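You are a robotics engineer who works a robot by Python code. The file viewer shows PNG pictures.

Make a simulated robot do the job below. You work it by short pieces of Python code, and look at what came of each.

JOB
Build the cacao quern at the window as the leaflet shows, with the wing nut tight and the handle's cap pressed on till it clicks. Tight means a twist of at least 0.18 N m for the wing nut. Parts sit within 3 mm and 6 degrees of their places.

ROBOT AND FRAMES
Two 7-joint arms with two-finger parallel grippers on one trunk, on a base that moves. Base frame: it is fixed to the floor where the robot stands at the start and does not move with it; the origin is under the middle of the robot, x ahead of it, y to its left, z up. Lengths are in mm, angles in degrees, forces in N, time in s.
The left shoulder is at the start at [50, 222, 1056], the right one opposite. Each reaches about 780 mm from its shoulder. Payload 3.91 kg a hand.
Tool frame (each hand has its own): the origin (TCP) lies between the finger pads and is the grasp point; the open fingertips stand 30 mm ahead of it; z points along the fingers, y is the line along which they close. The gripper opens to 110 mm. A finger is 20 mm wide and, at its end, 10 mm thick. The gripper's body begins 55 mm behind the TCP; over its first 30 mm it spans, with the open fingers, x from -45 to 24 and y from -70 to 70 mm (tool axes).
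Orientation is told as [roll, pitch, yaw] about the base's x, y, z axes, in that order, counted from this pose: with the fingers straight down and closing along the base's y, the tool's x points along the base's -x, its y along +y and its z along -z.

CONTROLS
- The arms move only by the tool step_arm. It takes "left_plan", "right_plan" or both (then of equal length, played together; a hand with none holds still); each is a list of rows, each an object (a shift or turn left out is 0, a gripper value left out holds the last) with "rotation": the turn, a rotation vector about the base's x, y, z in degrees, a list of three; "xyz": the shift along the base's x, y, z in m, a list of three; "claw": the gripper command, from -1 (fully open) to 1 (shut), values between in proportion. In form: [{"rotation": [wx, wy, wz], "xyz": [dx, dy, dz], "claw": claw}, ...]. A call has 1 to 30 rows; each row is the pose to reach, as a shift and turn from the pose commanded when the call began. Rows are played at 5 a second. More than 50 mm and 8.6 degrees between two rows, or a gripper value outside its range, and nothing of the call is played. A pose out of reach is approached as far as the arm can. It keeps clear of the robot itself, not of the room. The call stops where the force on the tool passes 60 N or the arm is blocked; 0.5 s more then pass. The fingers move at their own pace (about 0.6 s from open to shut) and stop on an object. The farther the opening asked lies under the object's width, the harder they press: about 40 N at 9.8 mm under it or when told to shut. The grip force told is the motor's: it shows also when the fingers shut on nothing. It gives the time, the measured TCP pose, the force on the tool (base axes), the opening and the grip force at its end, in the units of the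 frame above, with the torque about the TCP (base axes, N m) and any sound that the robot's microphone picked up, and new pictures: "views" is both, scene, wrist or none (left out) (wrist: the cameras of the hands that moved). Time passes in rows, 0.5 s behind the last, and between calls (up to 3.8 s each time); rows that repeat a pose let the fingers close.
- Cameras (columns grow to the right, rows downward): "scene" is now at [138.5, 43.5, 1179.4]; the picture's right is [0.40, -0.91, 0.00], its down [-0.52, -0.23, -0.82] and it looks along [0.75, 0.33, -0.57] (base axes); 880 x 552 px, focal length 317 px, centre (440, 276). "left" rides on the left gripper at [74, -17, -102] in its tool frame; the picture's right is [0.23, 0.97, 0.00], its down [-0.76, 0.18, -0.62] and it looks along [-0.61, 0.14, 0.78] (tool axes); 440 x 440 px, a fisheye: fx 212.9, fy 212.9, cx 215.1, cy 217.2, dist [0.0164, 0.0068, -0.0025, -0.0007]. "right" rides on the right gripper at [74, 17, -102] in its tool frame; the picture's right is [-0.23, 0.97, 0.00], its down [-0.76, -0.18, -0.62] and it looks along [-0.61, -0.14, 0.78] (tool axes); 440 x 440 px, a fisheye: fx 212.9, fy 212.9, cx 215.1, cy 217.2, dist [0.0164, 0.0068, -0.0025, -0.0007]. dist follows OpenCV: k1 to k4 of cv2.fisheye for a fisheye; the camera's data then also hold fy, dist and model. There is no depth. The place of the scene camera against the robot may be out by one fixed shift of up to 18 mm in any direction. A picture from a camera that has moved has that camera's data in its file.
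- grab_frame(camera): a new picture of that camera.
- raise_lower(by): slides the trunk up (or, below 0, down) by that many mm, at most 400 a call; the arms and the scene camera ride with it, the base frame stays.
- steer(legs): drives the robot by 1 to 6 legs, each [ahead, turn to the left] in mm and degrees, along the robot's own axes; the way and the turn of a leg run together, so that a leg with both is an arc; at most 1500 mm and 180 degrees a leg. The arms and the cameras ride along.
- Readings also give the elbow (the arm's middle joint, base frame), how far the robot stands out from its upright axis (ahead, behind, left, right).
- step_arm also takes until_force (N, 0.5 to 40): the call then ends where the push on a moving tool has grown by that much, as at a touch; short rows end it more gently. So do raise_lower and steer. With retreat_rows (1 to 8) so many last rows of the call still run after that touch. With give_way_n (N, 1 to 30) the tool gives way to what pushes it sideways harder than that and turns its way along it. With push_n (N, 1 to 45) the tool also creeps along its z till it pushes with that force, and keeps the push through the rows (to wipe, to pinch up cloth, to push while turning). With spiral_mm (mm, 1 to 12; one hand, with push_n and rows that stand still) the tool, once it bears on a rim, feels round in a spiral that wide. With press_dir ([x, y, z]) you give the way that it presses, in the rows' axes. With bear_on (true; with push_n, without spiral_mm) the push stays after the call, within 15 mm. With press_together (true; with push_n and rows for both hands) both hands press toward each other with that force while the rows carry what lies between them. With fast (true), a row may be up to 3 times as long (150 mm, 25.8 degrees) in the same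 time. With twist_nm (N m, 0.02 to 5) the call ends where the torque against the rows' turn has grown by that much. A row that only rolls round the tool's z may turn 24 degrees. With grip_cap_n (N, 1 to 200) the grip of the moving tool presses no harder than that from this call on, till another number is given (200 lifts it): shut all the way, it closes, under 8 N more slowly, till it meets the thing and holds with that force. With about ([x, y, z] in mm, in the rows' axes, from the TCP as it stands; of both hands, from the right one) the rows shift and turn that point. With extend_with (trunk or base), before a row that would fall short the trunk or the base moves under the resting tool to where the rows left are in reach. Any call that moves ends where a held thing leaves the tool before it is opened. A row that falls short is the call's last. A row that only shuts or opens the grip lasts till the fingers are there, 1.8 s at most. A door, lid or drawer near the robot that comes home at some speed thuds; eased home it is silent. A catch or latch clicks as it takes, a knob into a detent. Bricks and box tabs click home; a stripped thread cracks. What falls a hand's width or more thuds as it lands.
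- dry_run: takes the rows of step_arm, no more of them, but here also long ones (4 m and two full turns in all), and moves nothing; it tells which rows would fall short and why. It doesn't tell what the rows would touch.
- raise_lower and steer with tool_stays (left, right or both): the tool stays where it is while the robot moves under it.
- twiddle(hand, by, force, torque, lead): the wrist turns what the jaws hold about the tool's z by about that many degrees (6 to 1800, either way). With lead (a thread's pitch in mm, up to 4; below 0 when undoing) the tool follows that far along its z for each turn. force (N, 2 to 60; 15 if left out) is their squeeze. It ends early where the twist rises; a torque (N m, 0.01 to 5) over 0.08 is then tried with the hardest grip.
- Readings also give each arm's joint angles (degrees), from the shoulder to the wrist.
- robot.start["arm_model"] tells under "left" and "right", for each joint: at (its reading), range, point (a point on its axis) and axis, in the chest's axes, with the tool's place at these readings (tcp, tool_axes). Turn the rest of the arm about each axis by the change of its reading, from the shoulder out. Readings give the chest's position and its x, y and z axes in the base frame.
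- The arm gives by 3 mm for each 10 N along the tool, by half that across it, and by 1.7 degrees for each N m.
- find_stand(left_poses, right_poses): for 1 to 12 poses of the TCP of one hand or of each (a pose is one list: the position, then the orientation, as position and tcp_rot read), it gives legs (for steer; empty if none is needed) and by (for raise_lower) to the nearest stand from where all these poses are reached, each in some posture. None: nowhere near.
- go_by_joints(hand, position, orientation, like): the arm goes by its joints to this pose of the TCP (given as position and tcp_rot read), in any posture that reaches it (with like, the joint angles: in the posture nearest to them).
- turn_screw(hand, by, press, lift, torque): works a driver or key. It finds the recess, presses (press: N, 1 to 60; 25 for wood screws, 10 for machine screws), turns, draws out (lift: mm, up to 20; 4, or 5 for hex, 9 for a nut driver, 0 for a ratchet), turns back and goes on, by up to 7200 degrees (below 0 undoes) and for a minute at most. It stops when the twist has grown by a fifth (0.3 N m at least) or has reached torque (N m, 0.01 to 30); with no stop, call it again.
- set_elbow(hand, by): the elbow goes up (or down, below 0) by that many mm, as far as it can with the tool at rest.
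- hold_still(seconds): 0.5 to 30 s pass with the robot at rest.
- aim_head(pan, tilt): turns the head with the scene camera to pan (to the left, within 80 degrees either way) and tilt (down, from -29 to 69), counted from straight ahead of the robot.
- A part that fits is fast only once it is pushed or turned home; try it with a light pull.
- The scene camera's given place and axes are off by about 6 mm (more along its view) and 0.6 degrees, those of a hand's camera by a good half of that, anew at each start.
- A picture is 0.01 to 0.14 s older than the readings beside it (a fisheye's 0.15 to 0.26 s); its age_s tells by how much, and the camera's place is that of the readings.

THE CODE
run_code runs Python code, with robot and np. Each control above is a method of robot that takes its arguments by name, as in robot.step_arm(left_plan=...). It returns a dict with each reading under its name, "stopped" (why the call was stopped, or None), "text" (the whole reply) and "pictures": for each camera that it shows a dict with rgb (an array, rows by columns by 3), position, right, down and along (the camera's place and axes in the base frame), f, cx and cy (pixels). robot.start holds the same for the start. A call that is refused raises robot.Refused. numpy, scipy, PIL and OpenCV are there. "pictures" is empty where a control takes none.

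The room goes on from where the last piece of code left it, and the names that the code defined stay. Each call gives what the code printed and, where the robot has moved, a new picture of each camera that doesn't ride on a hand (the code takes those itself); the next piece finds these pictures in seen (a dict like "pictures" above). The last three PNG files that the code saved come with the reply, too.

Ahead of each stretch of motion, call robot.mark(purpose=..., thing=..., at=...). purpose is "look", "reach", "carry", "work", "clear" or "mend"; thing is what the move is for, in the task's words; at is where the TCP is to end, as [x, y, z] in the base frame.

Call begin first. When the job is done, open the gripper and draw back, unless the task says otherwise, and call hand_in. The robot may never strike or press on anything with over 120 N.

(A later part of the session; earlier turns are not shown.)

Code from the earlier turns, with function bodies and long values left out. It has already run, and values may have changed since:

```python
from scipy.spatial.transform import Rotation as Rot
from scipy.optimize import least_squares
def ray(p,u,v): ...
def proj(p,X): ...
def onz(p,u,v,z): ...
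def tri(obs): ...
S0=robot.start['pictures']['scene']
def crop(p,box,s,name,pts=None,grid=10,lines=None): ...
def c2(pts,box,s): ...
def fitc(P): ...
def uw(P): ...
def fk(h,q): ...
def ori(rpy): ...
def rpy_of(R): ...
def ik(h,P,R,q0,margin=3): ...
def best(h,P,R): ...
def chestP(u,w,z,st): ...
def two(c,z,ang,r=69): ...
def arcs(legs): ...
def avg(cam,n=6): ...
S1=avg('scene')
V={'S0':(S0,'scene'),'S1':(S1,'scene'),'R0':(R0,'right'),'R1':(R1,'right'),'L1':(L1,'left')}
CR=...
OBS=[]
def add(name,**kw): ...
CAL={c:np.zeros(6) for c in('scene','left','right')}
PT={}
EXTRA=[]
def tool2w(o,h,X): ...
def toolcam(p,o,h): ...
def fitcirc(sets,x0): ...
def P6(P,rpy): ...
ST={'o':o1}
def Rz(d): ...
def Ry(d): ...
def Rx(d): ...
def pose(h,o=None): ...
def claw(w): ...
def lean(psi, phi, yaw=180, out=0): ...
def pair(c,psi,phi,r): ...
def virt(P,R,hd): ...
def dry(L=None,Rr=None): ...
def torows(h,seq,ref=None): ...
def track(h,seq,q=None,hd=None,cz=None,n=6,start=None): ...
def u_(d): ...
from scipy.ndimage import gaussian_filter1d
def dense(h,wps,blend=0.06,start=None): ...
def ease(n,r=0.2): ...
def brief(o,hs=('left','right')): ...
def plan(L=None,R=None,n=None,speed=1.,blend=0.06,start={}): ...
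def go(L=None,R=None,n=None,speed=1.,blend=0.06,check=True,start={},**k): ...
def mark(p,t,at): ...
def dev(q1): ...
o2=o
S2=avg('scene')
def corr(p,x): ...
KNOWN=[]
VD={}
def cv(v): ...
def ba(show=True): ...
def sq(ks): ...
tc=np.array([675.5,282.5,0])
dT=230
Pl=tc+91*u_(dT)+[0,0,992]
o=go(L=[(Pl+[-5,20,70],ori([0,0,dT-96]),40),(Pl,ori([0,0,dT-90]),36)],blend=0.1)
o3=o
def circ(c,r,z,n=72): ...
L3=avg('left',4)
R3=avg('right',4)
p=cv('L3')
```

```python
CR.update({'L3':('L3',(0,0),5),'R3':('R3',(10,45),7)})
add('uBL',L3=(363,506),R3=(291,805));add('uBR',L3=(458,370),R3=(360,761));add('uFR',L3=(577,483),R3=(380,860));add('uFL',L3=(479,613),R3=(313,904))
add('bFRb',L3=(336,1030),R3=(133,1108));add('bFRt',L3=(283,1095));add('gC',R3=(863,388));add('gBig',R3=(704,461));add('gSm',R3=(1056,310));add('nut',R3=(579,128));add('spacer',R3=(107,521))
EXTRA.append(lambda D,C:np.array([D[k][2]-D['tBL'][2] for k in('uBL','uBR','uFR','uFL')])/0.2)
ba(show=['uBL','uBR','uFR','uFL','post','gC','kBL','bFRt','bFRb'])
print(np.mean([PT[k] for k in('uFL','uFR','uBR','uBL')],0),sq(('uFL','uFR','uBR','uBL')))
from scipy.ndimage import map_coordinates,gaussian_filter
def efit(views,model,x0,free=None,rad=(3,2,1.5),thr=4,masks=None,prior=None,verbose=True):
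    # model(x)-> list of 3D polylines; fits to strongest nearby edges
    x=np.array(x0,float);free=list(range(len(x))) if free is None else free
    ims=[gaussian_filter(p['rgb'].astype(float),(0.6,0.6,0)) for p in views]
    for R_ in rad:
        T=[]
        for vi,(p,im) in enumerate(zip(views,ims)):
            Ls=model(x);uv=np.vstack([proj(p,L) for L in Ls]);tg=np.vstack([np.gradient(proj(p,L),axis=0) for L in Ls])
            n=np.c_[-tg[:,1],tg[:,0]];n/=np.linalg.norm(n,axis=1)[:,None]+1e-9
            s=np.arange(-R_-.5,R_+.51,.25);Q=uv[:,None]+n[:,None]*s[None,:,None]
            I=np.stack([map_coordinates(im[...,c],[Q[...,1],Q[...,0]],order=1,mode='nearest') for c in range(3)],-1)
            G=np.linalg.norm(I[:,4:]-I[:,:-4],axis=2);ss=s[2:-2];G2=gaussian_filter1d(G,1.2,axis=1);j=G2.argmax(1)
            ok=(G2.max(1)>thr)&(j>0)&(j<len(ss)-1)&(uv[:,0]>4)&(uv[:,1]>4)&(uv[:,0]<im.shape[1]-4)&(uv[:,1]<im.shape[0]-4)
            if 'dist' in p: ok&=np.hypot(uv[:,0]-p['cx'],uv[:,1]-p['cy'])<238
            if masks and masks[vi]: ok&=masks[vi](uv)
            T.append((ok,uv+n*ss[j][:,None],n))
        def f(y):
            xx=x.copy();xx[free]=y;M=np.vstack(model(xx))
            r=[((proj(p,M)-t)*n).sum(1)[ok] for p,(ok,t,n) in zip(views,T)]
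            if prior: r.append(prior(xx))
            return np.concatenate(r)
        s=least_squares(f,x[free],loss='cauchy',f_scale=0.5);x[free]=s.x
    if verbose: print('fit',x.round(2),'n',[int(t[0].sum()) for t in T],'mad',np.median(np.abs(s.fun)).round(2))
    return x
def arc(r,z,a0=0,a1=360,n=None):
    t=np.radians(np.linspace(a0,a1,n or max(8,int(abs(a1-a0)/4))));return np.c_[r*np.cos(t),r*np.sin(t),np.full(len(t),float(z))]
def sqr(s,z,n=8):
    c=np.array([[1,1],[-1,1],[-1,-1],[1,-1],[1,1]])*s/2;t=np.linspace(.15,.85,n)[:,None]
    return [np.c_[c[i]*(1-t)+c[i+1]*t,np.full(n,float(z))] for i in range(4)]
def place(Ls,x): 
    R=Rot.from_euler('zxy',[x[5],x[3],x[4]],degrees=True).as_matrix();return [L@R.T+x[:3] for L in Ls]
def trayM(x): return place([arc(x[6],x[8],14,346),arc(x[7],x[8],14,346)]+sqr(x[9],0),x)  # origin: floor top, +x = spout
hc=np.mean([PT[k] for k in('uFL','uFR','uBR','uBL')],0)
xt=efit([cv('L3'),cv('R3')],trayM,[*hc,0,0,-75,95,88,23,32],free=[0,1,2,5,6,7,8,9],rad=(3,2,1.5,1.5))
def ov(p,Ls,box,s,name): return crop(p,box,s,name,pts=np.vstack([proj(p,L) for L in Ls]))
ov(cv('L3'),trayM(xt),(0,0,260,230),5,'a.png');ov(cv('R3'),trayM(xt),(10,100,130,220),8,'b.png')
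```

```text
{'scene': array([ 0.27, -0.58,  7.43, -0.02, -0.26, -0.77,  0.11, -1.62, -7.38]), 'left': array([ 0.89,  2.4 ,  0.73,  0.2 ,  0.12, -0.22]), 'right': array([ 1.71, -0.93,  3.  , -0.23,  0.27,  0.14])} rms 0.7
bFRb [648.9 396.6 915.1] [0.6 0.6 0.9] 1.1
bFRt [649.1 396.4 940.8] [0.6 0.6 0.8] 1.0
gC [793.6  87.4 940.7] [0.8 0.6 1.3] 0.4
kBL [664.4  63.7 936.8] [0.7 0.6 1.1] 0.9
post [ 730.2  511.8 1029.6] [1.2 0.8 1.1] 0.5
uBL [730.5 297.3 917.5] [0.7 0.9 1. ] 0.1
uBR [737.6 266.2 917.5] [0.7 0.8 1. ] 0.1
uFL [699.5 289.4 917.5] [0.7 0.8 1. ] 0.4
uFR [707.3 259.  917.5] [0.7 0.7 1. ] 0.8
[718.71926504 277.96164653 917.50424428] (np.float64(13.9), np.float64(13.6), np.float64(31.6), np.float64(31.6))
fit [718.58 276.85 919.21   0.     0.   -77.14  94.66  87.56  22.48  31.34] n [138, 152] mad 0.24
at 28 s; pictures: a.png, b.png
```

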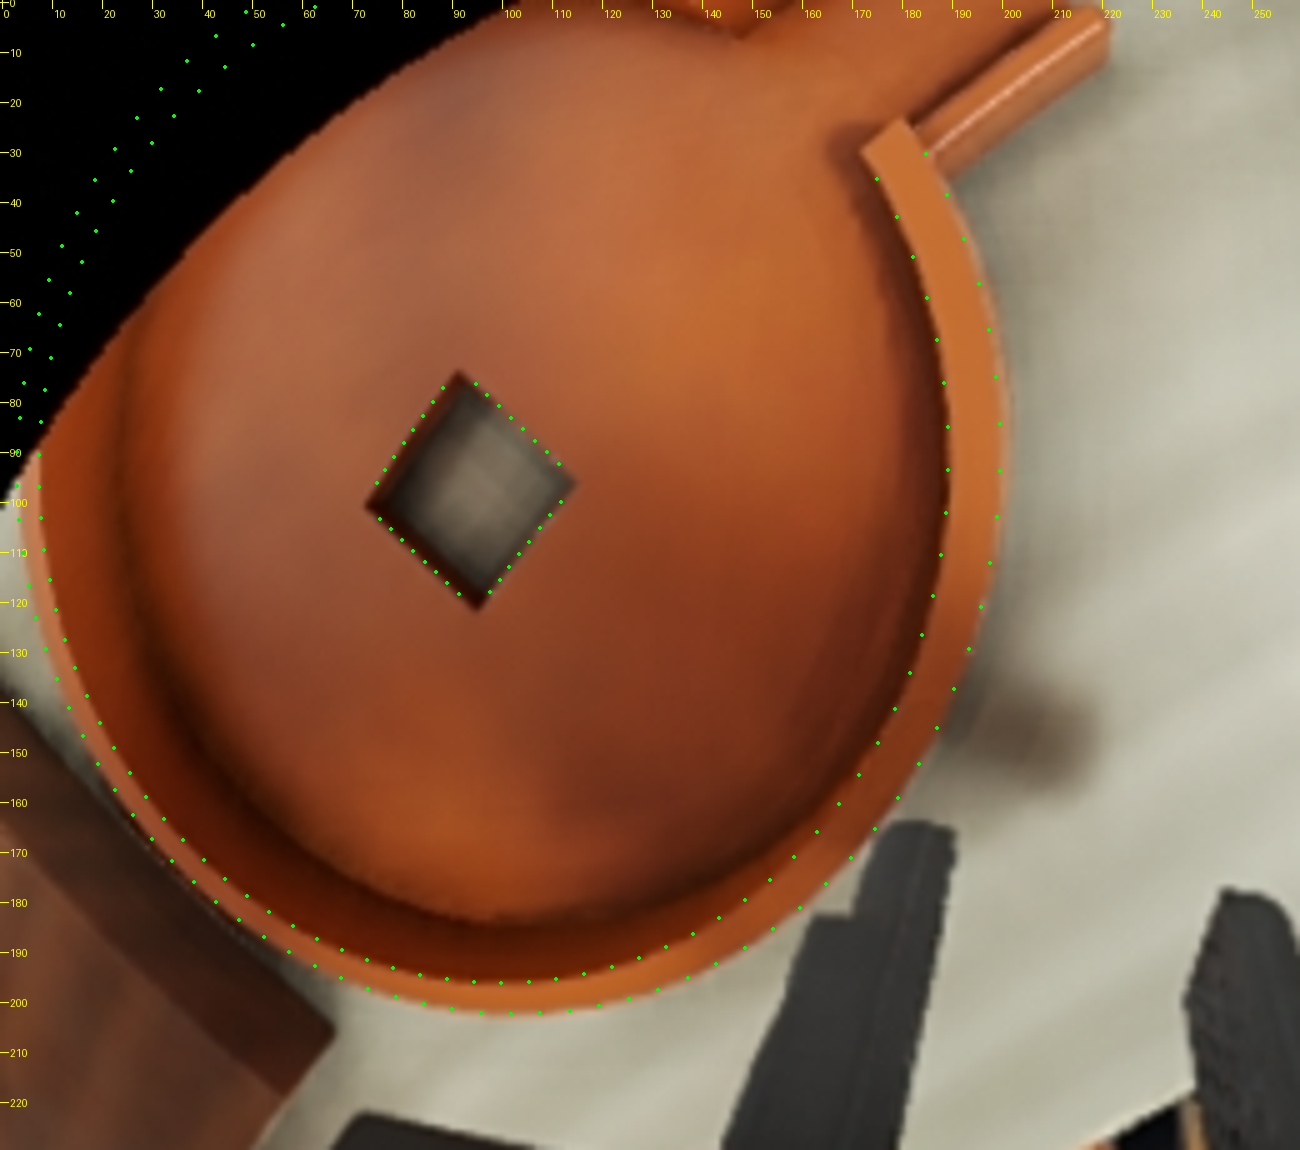

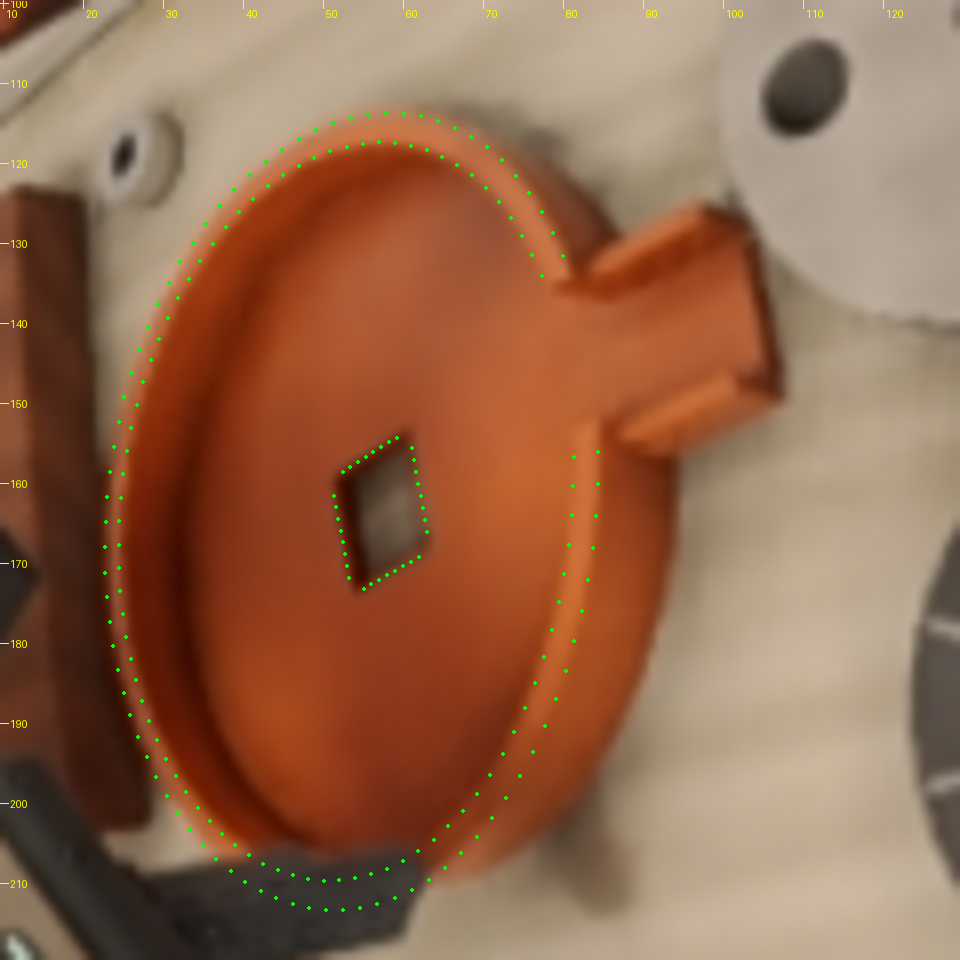

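```python
tc=np.array([718.6,277.1,0]);dT=228;Pg=tc+91.2*u_(dT)+[0,0,952];Rg=ori([0,0,dT-90])
mark('reach','orange tray',Pg)
o=go(L=[(Pg+[0,0,34],Rg),(Pg,Rg)],speed=0.35,blend=0.06)
L4=avg('left',3);V['L4']=(L4,'left');o4=o
x4=efit([cv('L4')],trayM,xt,free=[0,1,2,5])
ov(cv('L4'),trayM(x4),(0,0,300,280),4,'a.png')
```

```text
t 30.1 stopped None base [191.6, 207.8, 12.8] chest z 1233.5
  left [660.5, 207.6, 952.8] [0.0, -0.1, 138.4] F [-0.9, 0.2, 0.5] T [-0.01, 0.04, 0.05] w 36.0 g 0.1 q [  76.   -9.  -88.   60. -103.   87.   15.]
  >> left joints allow a turn about the tool's z of: [180.0, -160.0]
fit [717.85 275.84 920.98   0.     0.   -80.07  94.66  87.56  22.48  31.34] n [38] mad 0.51
at 30 s; pictures: scene, a.png
```

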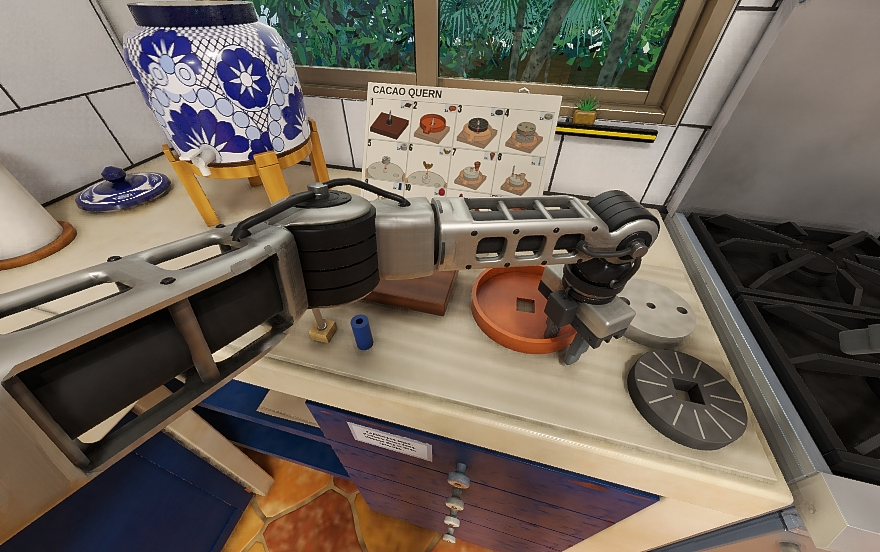

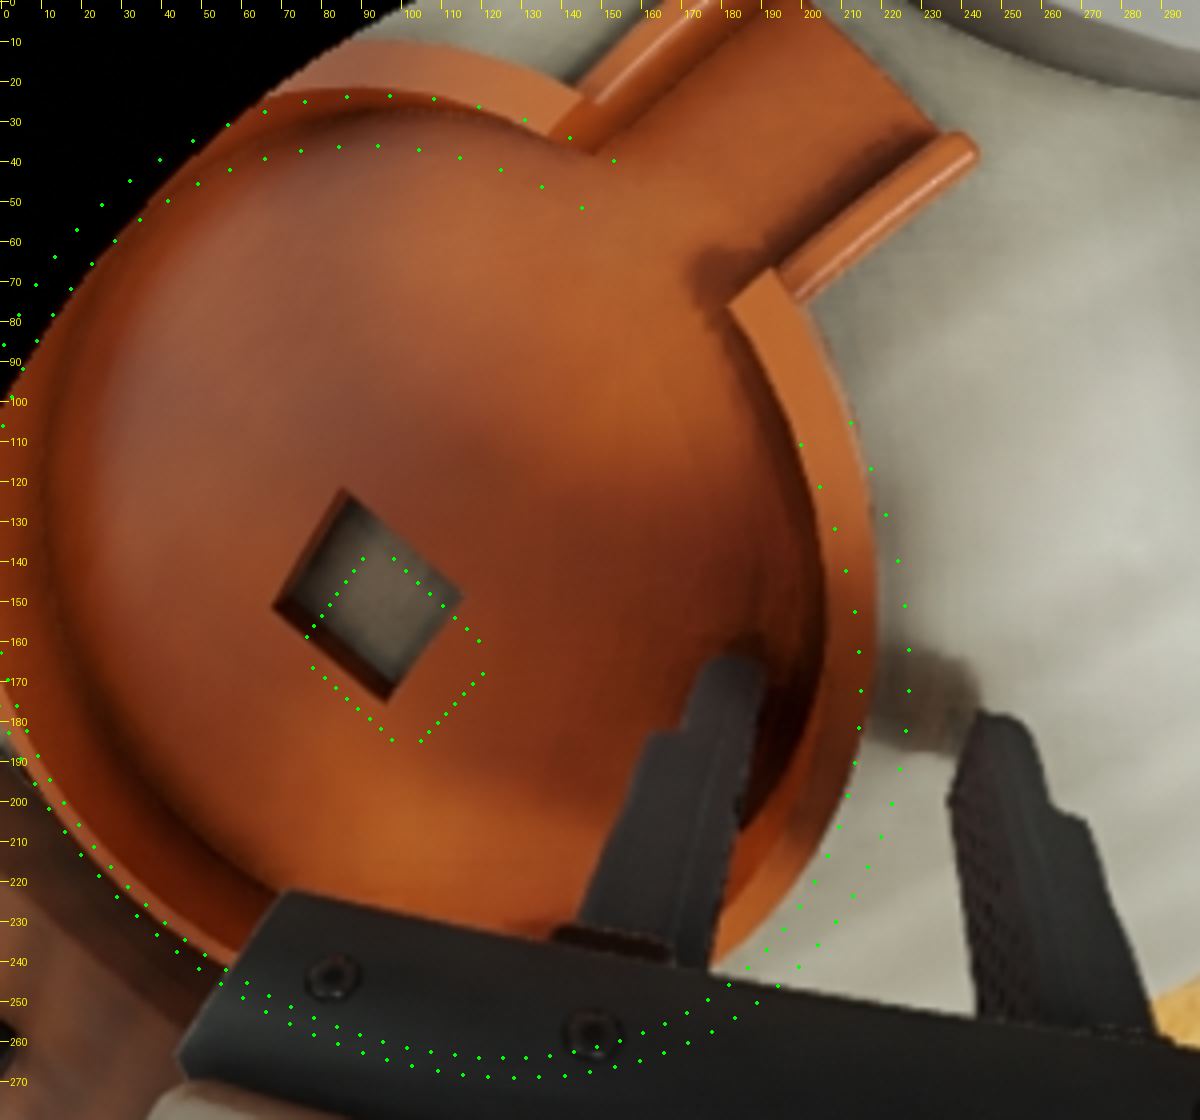

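```python
L4b=avg('left',3);R4=avg('right',3);V['L4']=(L4b,'left');V['R4']=(R4,'right')
print(L3['position'],L4['position'],L4b['position'],toolcam(L4b,o4,'left')['position'],toolcam(L3,o3,'left')['position'],VD['L3'])
print(np.abs(L4b['rgb'].astype(int)-L4['rgb']).mean())
ov(cv('L4'),trayM(xt)+[np.array([PT[k] for k in PT])],(0,0,440,330),4,'a.png');ov(cv('R4'),trayM(xt),(10,100,130,220),8,'b.png')
```

```text
[ 680.9  178.5 1095. ] [ 727.6  171.9 1054.7] [ 727.6  171.9 1054.7] [  73.70145618  -17.85305704 -102.02878864] [  73.24004254  -16.55690798 -102.11515542] [-0.05970801 -1.04197652 -0.45129063  0.05624258 -0.01786405  0.02809553]
3.741065771349862
at 30 s; pictures: a.png, b.png
```

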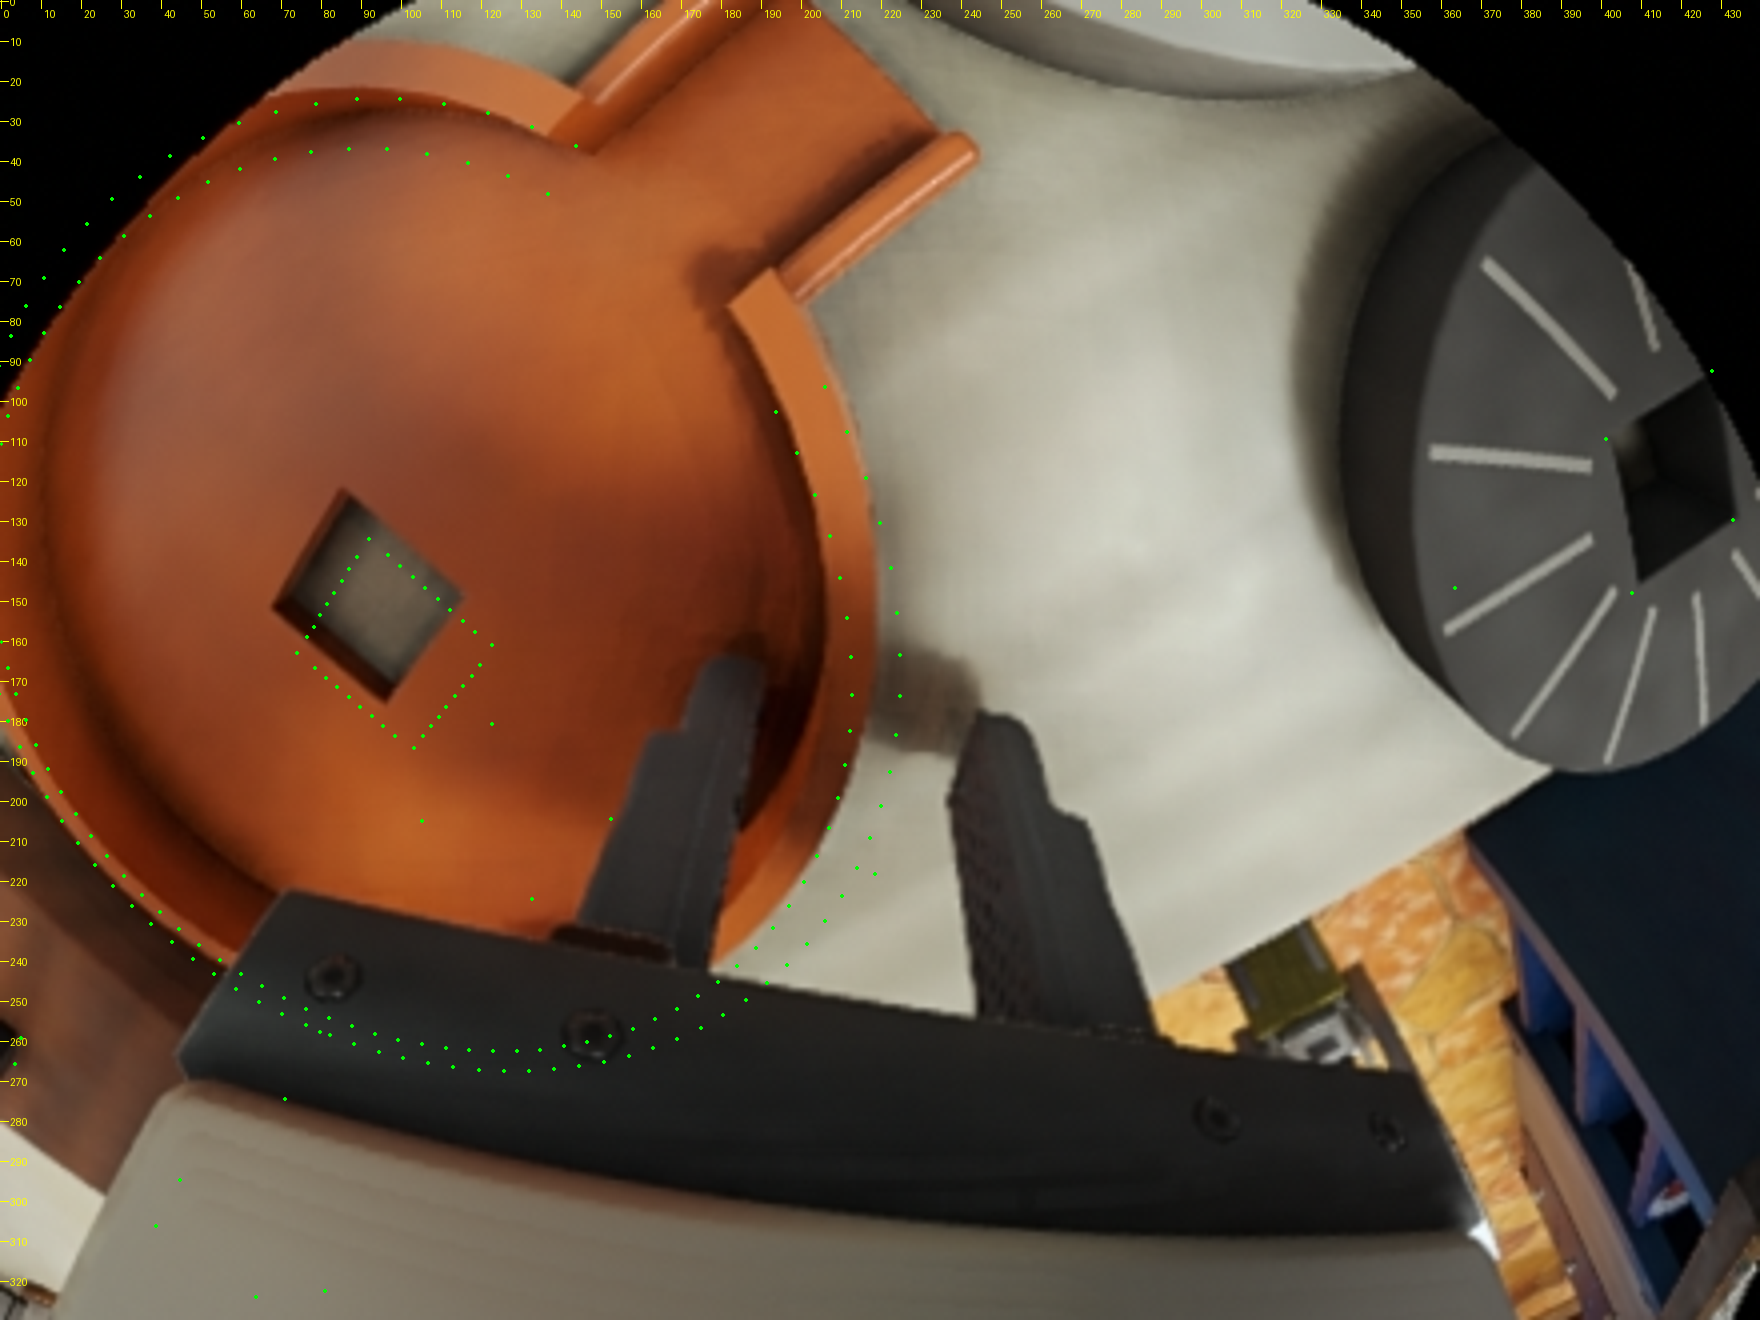

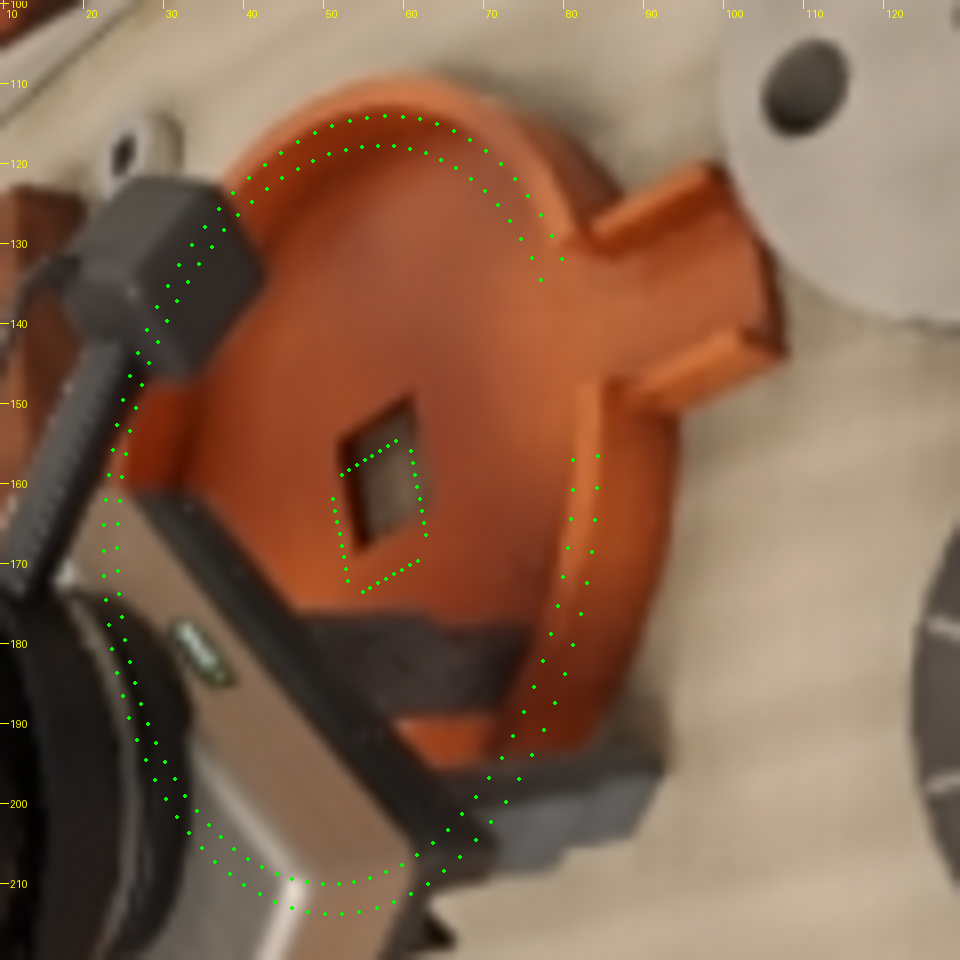

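```python
x4=xt.copy();x4[0]+=9;x4[1]-=1
x4=efit([cv('L4'),cv('R4')],trayM,x4,free=[0,1,2,5],rad=(3,2,1.5,1.5),masks=[lambda uv:uv[:,1]<222,lambda uv:(uv[:,1]<172)&(uv[:,0]>45)])
x4l=efit([cv('L4')],trayM,x4,free=[0,1,2,5],rad=(2,1.5),masks=[lambda uv:uv[:,1]<222])
ov(cv('L4'),trayM(x4),(0,0,300,280),4,'a.png');ov(cv('R4'),trayM(x4),(10,100,130,220),8,'b.png')
```

```text
fit [729.4  275.1  918.81   0.     0.   -76.67  94.66  87.56  22.48  31.34] n [84, 83] mad 0.25
fit [729.48 275.08 918.77   0.     0.   -76.97  94.66  87.56  22.48  31.34] n [84] mad 0.03
at 30 s; pictures: a.png, b.png
```

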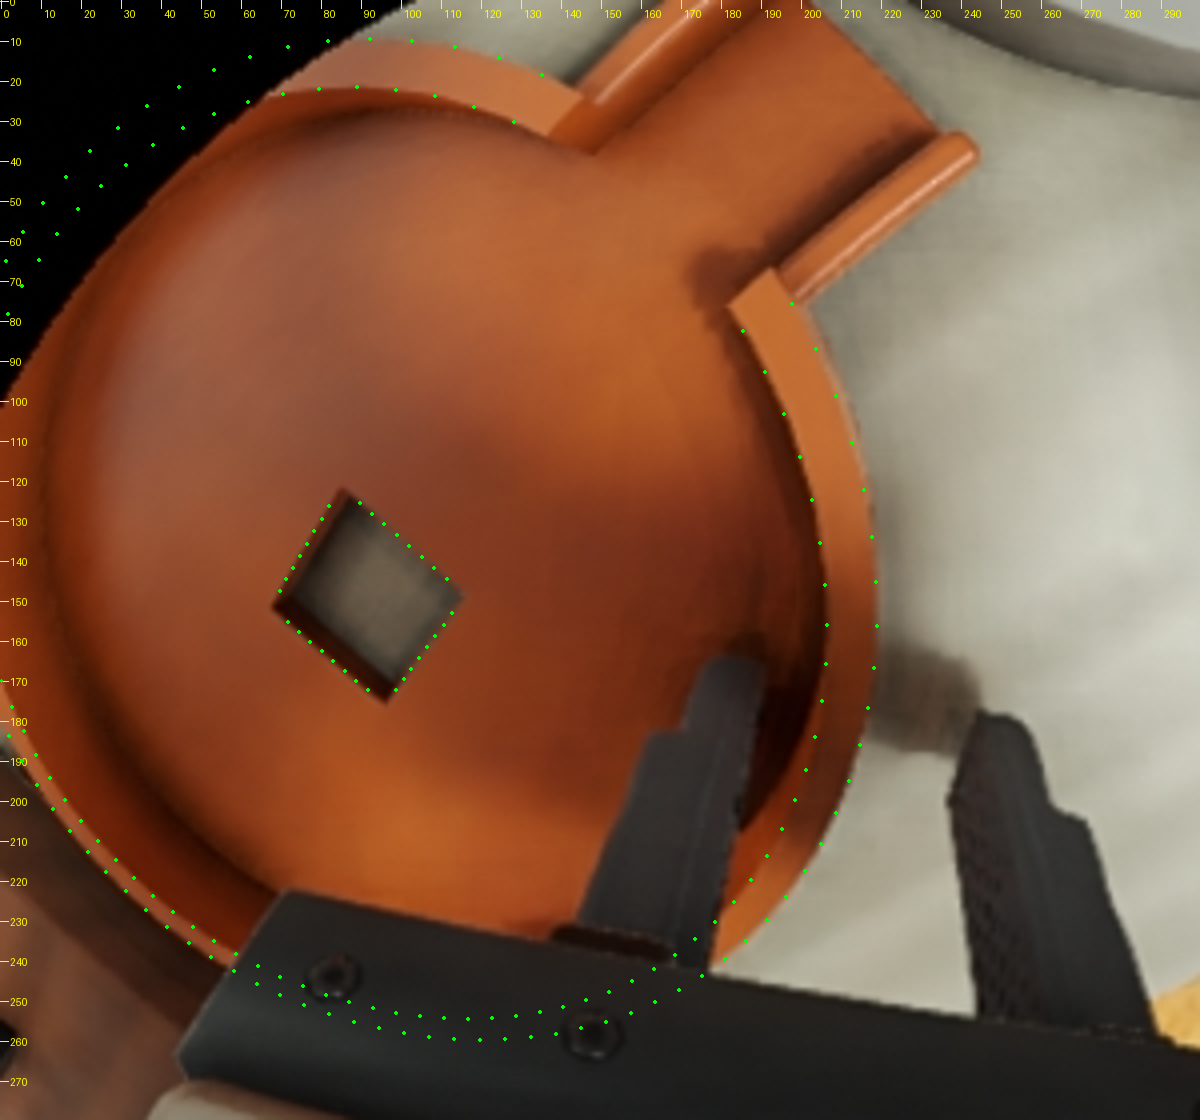

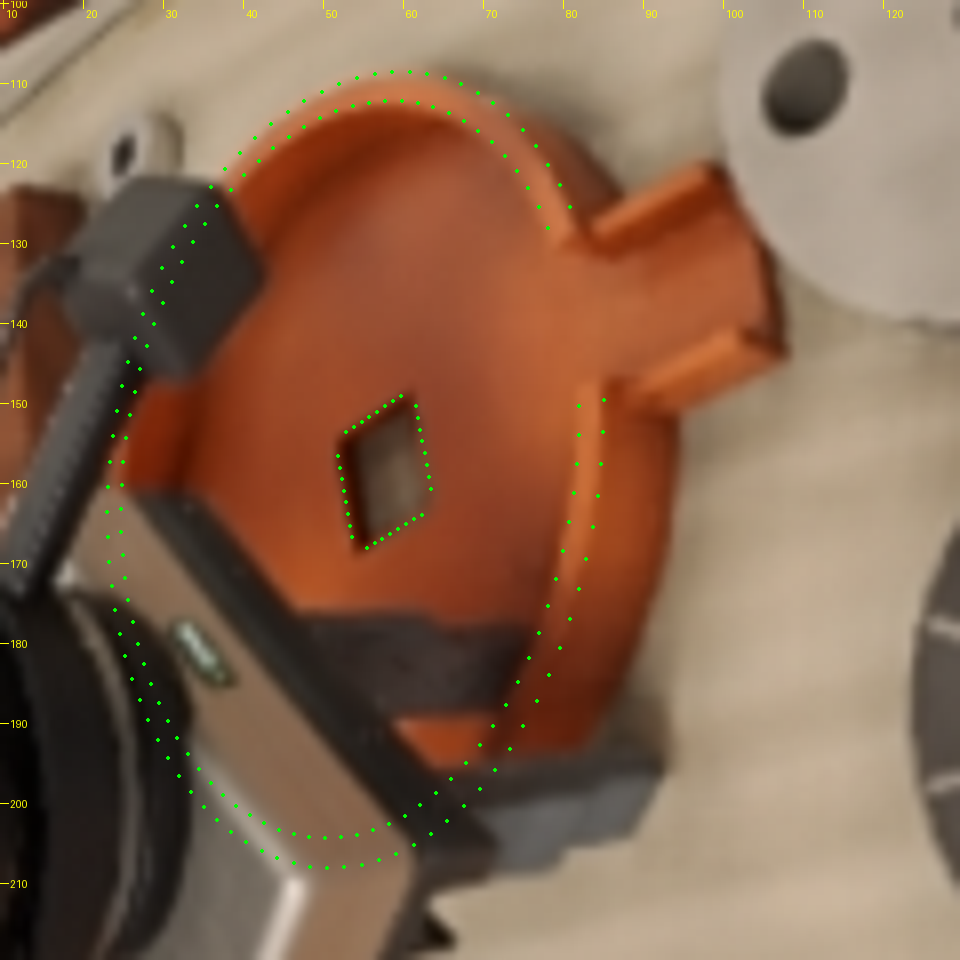

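```python
tc=np.array([729.5,275.1,0]);P,Rg=pose('left');Pg=tc+91.0*u_(228.4)+[0,0,951.6]
mark('reach','orange tray',Pg)
o=robot.step_arm(left_plan=torows('left',[((P+Pg)/2,Rg,30),(Pg,Rg,20),(Pg,Rg,0),(Pg,Rg,0)]));ST['o']=o;ST['w_left']=0;brief(o,['left'])
mark('carry','orange tray',[668,578,980])
o=go(L=[(pose('left')[0]+[0,0,45],pose('left')[1])],n=5)
L5=avg('left',3);o5=o
def held(x,oa,ob,h='left'):
    Pa,Ra=pose(h,oa);Pb,Rb=pose(h,ob);M=Rb@Ra.T;y=np.array(x,float);y[:3]=Pb+M@(y[:3]-Pa)
    e=Rot.from_matrix(M@Rot.from_euler('zxy',[x[5],x[3],x[4]],degrees=True).as_matrix()).as_euler('zxy',degrees=True);y[3:6]=e[1],e[2],e[0];return y
x5=x4l.copy();x5[2]+=45
cL=lambda p:corr(p,CAL['left']);cR=lambda p:corr(p,CAL['right'])
ov(cL(L5),trayM(x5),(0,0,300,280),4,'a.png')
```

```text
t 31.6 stopped None base [191.5, 207.8, 12.8] chest z 1233.4
  left [669.1, 209.4, 951.7] [0.1, -0.2, 138.7] F [-0.3, -0.4, 1.1] T [0.0, 0.01, 0.18] w 7.2 g 39.8 q [  76.  -10.  -88.   56. -103.   86.   13.]
  >> left joints allow a turn about the tool's z of: [180.0, -160.0]
t 33.1 stopped None base [191.5, 207.8, 12.8] chest z 1233.4
  left [667.7, 207.0, 994.9] [0.4, -0.2, 138.3] F [0.7, -0.5, -6.1] T [-0.37, 0.35, 0.01] w 7.2 g 40.2 q [  81.  -10.  -86.   59. -101.   90.   14.]
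  >> left joints allow a turn about the tool's z of: [180.0, -160.0]
at 33 s; pictures: scene, a.png
```

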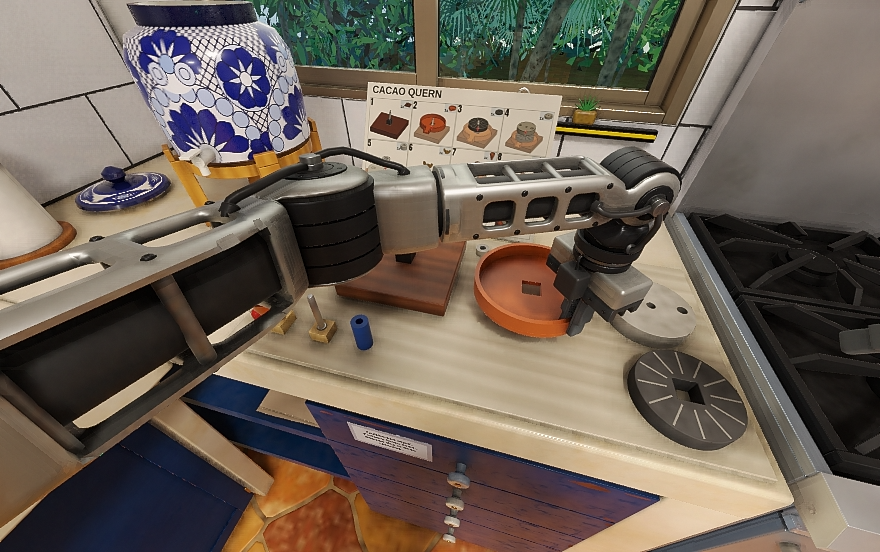

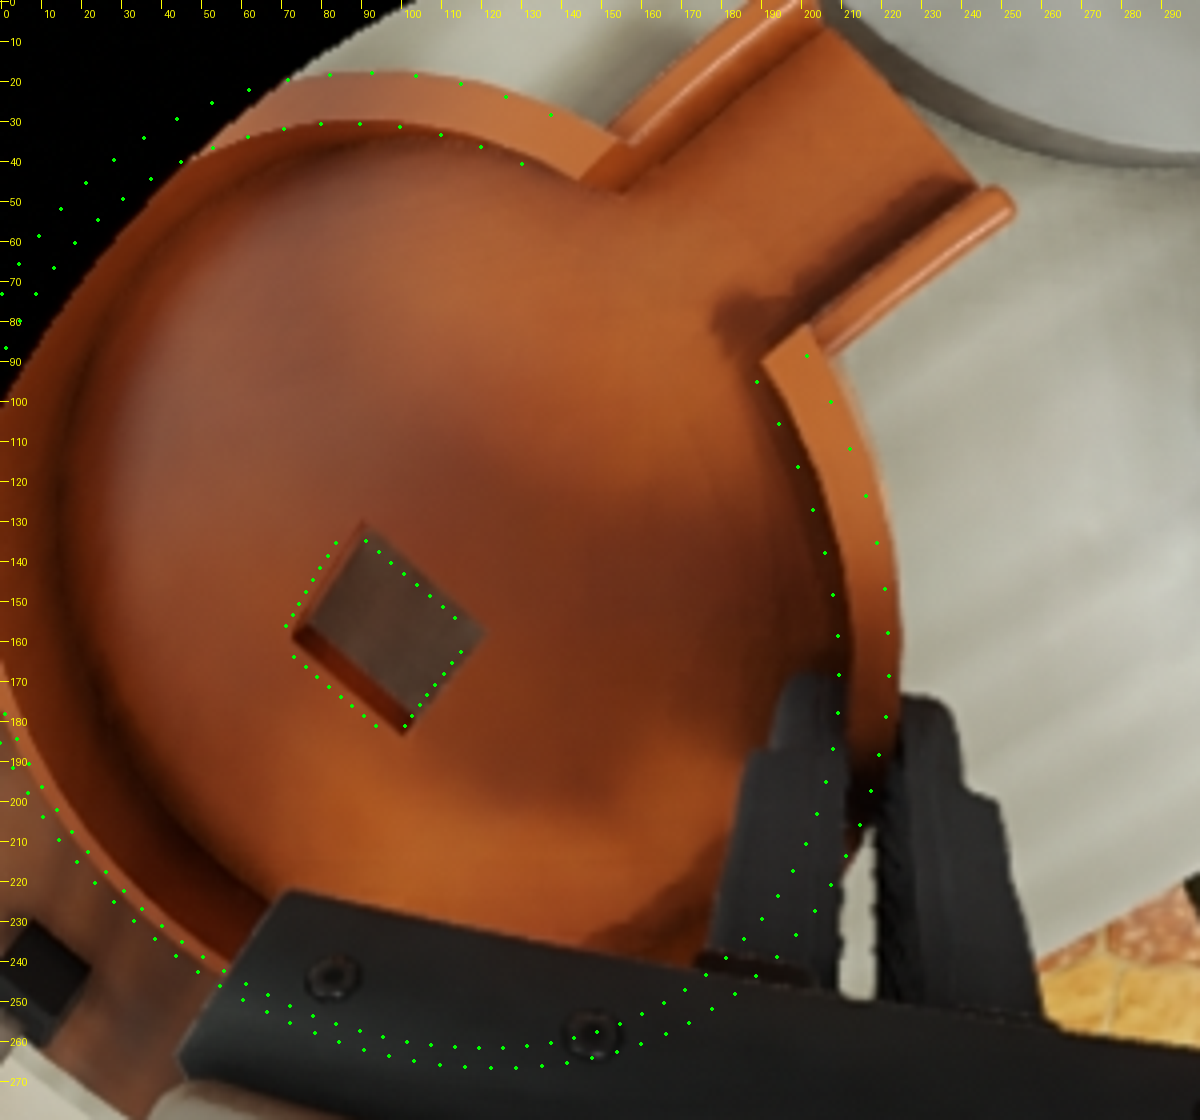

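```python
mk=[lambda uv:(uv[:,1]<222)&~((uv[:,0]>175)&(uv[:,1]>165))]
x5[2]-=2;x5[:2]-=[1.5,1.5]
x5=efit([cL(L5)],trayM,x5,free=[0,1,2,3,4,5],rad=(4,3,2,1.5,1.5),masks=mk)
ov(cL(L5),trayM(x5),(0,0,300,280),3,'a.png')
def Rof(x): return Rot.from_euler('zxy',[x[5],x[3],x[4]],degrees=True).as_matrix()
def toolfor(x,xn,h='left',o=None):
    P,R=pose(h,o);M=Rof(xn)@Rof(x).T;return np.array(xn[:3])+M@(P-x[:3]),M@R
tgt=np.array([730.0,511.8,1046,0,0,-169.9]);Pt,Rt=toolfor(x5,tgt);print(Pt,rpy_of(Rt))
P,R=pose('left')
mid=tgt.copy();mid[:3]=[715,290,1052];mid[5]=-88;Pm,Rm=toolfor(x5,mid)
mid2=tgt.copy();mid2[:3]=[715,400,1062];mid2[5]=-128;Pm2,Rm2=toolfor(x5,mid2)
mid3=tgt.copy();mid3[:3]=[728,500,1058];mid3[5]=-166;Pm3,Rm3=toolfor(x5,mid3)
mark('carry','orange tray',Pt-[0,0,100])
o=go(L=[(Pm,Rm),(Pm2,Rm2),(Pm3,Rm3),(Pt,Rt)],speed=0.7,blend=0.04)
L6=avg('left',4);o6=o;x6=held(x5,o5,o6)
def postM(c,yaw=10.1): return place(sqr(30,-62)+[arc(4,0,n=12)]+sqr(30,-88),np.r_[c,0,0,yaw])
ov(cL(L6),trayM(x6)+postM(PT['post']),(0,0,300,280),5,'b.png')
```

```text
fit [ 7.2859e+02  2.7309e+02  9.6245e+02 -6.0000e-01  2.5000e-01 -7.8190e+01
  9.4660e+01  8.7560e+01  2.2480e+01  3.1340e+01] n [68] mad 0.18
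[ 665.43620779  574.78690054 1077.4956034 ] [-0.21350921 -0.4077357  46.58806279]
t 38.7 stopped None base [191.6, 207.8, 12.8] chest z 1232.1
  left [667.3, 574.7, 1078.3] [-0.5, -0.1, 46.6] F [-0.2, 0.4, -6.4] T [0.39, 0.36, -0.02] w 7.2 g 39.7 q [  88.   40.  -79.   74.  -94.   98. -112.]
  >> left joints allow a turn about the tool's z of: [60.0, -280.0]
at 39 s; pictures: scene, a.png, b.png
```

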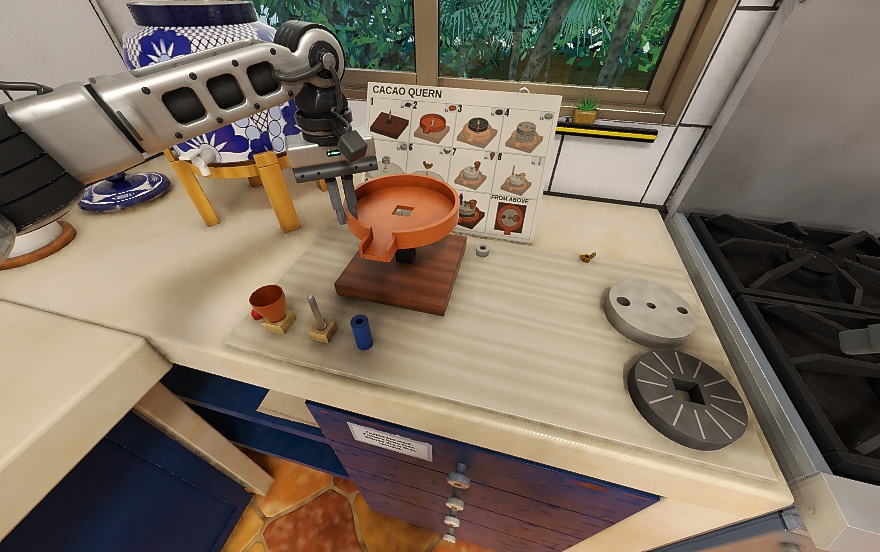

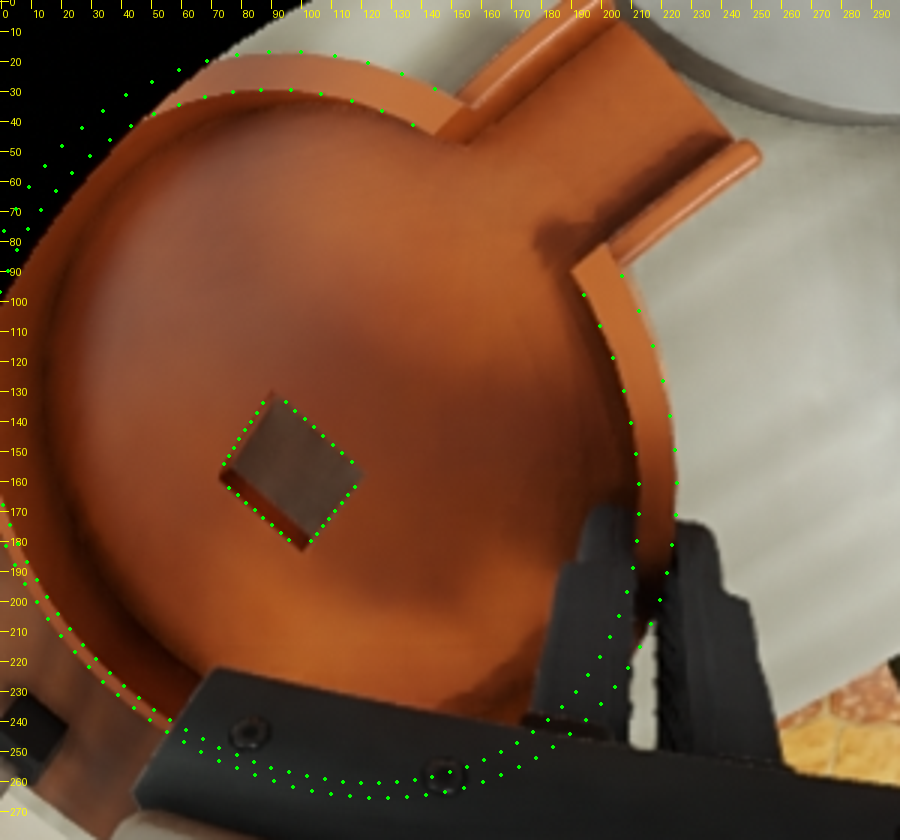

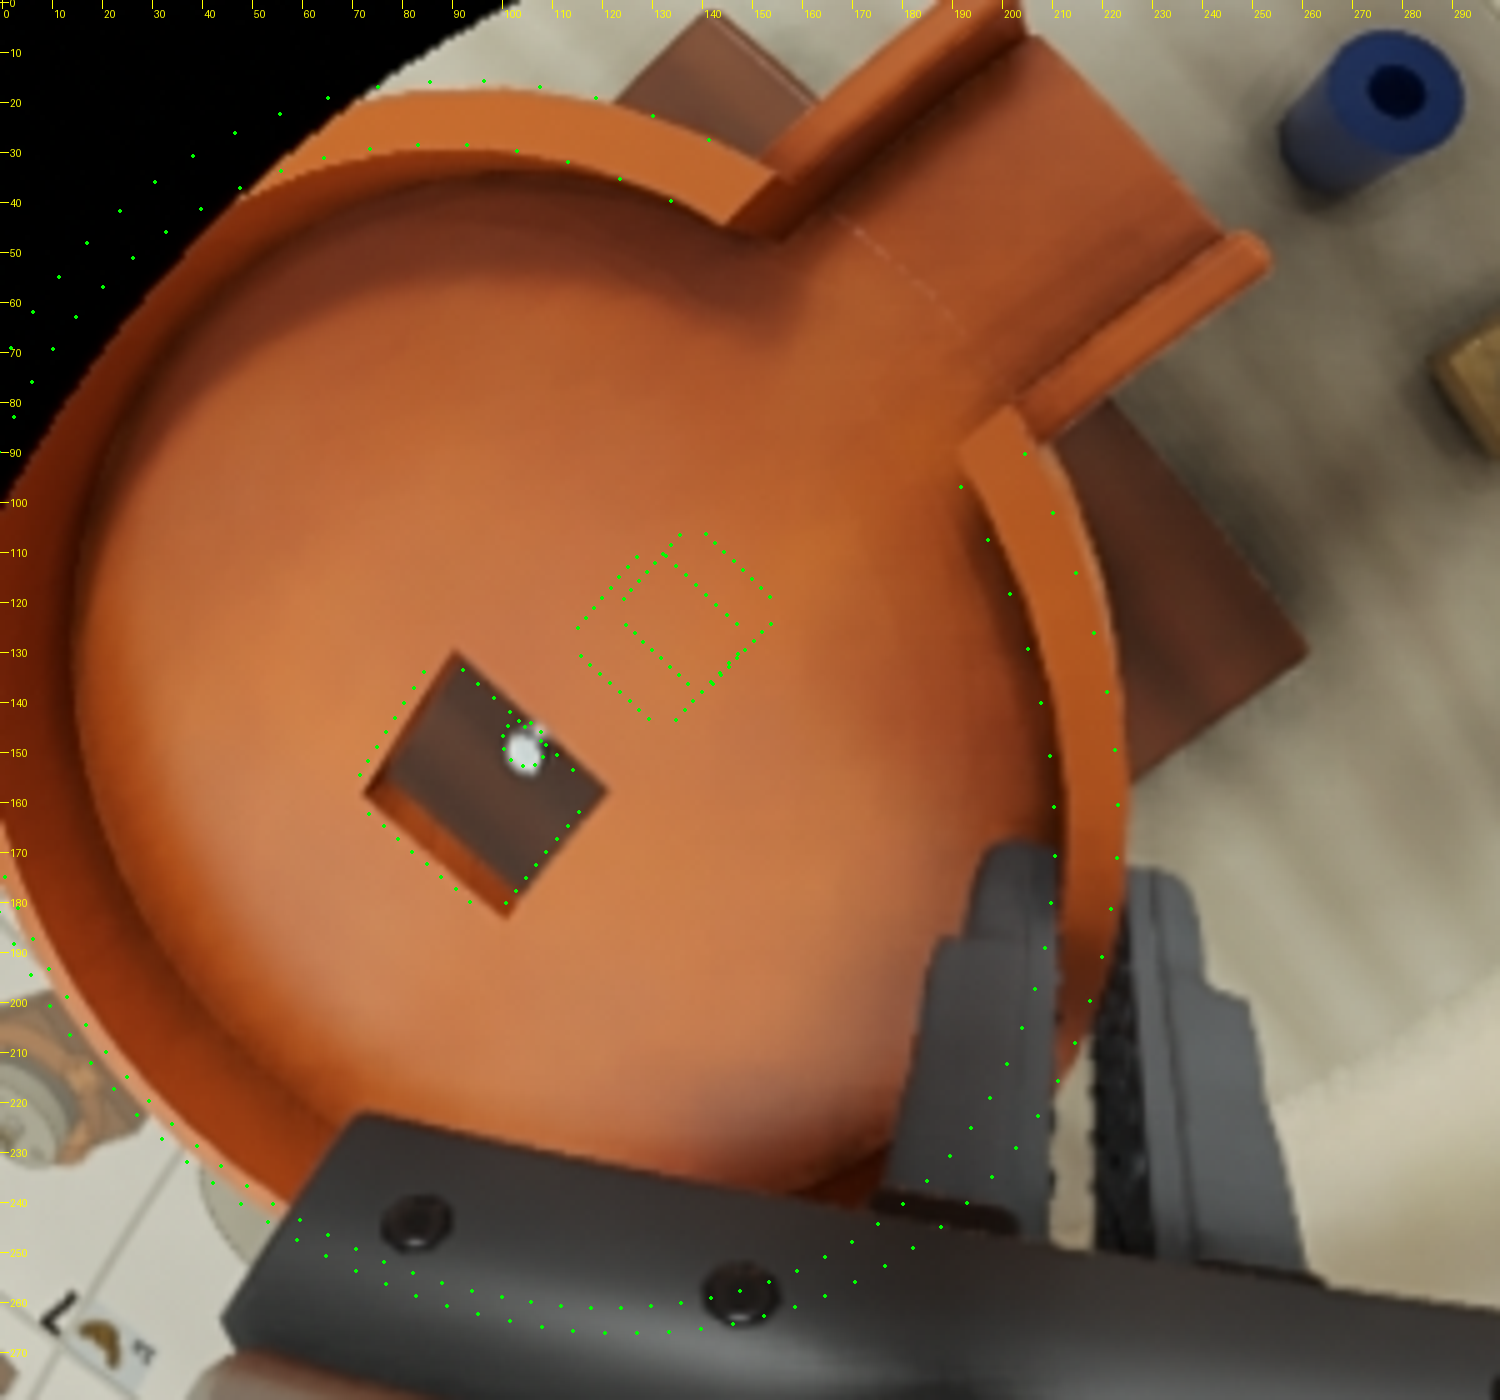

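```python
np.set_printoptions(suppress=True,linewidth=160)
x6=efit([cL(L6)],trayM,x6,free=[0,1,2,3,4,5],rad=(3,2,1.5,1.5),masks=mk)
pp=onz(cL(L6),*c2([(524,753)],(0,0),5)[0],1029.3);print(pp)
V['L6']=(L6,'left');CR['L6']=('L6',(0,0),5);add('post',L6=(524,753));add('blue',L6=(1397,91));add('bFLt',L6=(1310,651));add('bFRt',L6=(705,5))
tgt=np.array([pp[0],pp[1],984,0,0,-169.9]);Pt,Rt=toolfor(x6,tgt)
o=go(L=[(Pt,Rt)],speed=0.25)
L7=avg('left',4);o7=o;x7=efit([cL(L7)],trayM,held(x6,o6,o7),free=[0,1,2,3,4,5],rad=(3,2,1.5,1.5),masks=mk)
ov(cL(L7),postM(PT['post']),(30,100,170,240),9,'b.png')
```

```text
fit [ 731.19  512.8  1045.38   -0.12   -0.06 -169.74   94.66   87.56   22.48   31.34] n [70] mad 0.21
[ 731.56611077  512.9612519  1029.3       ]
t 40.7 stopped None base [191.5, 207.8, 12.8] chest z 1232.1
  left [667.6, 574.4, 1015.4] [-0.5, -0.1, 46.6] F [0.3, -0.5, -5.4] T [0.39, 0.35, 0.03] w 7.2 g 39.6 q [  81.   40.  -81.   74.  -97.   91. -112.]
  >> left joints allow a turn about the tool's z of: [60.0, -290.0]
fit [ 731.55  512.35  985.57    0.05   -0.04 -169.41   94.66   87.56   22.48   31.34] n [67] mad 0.21
at 41 s; pictures: scene, b.png
```

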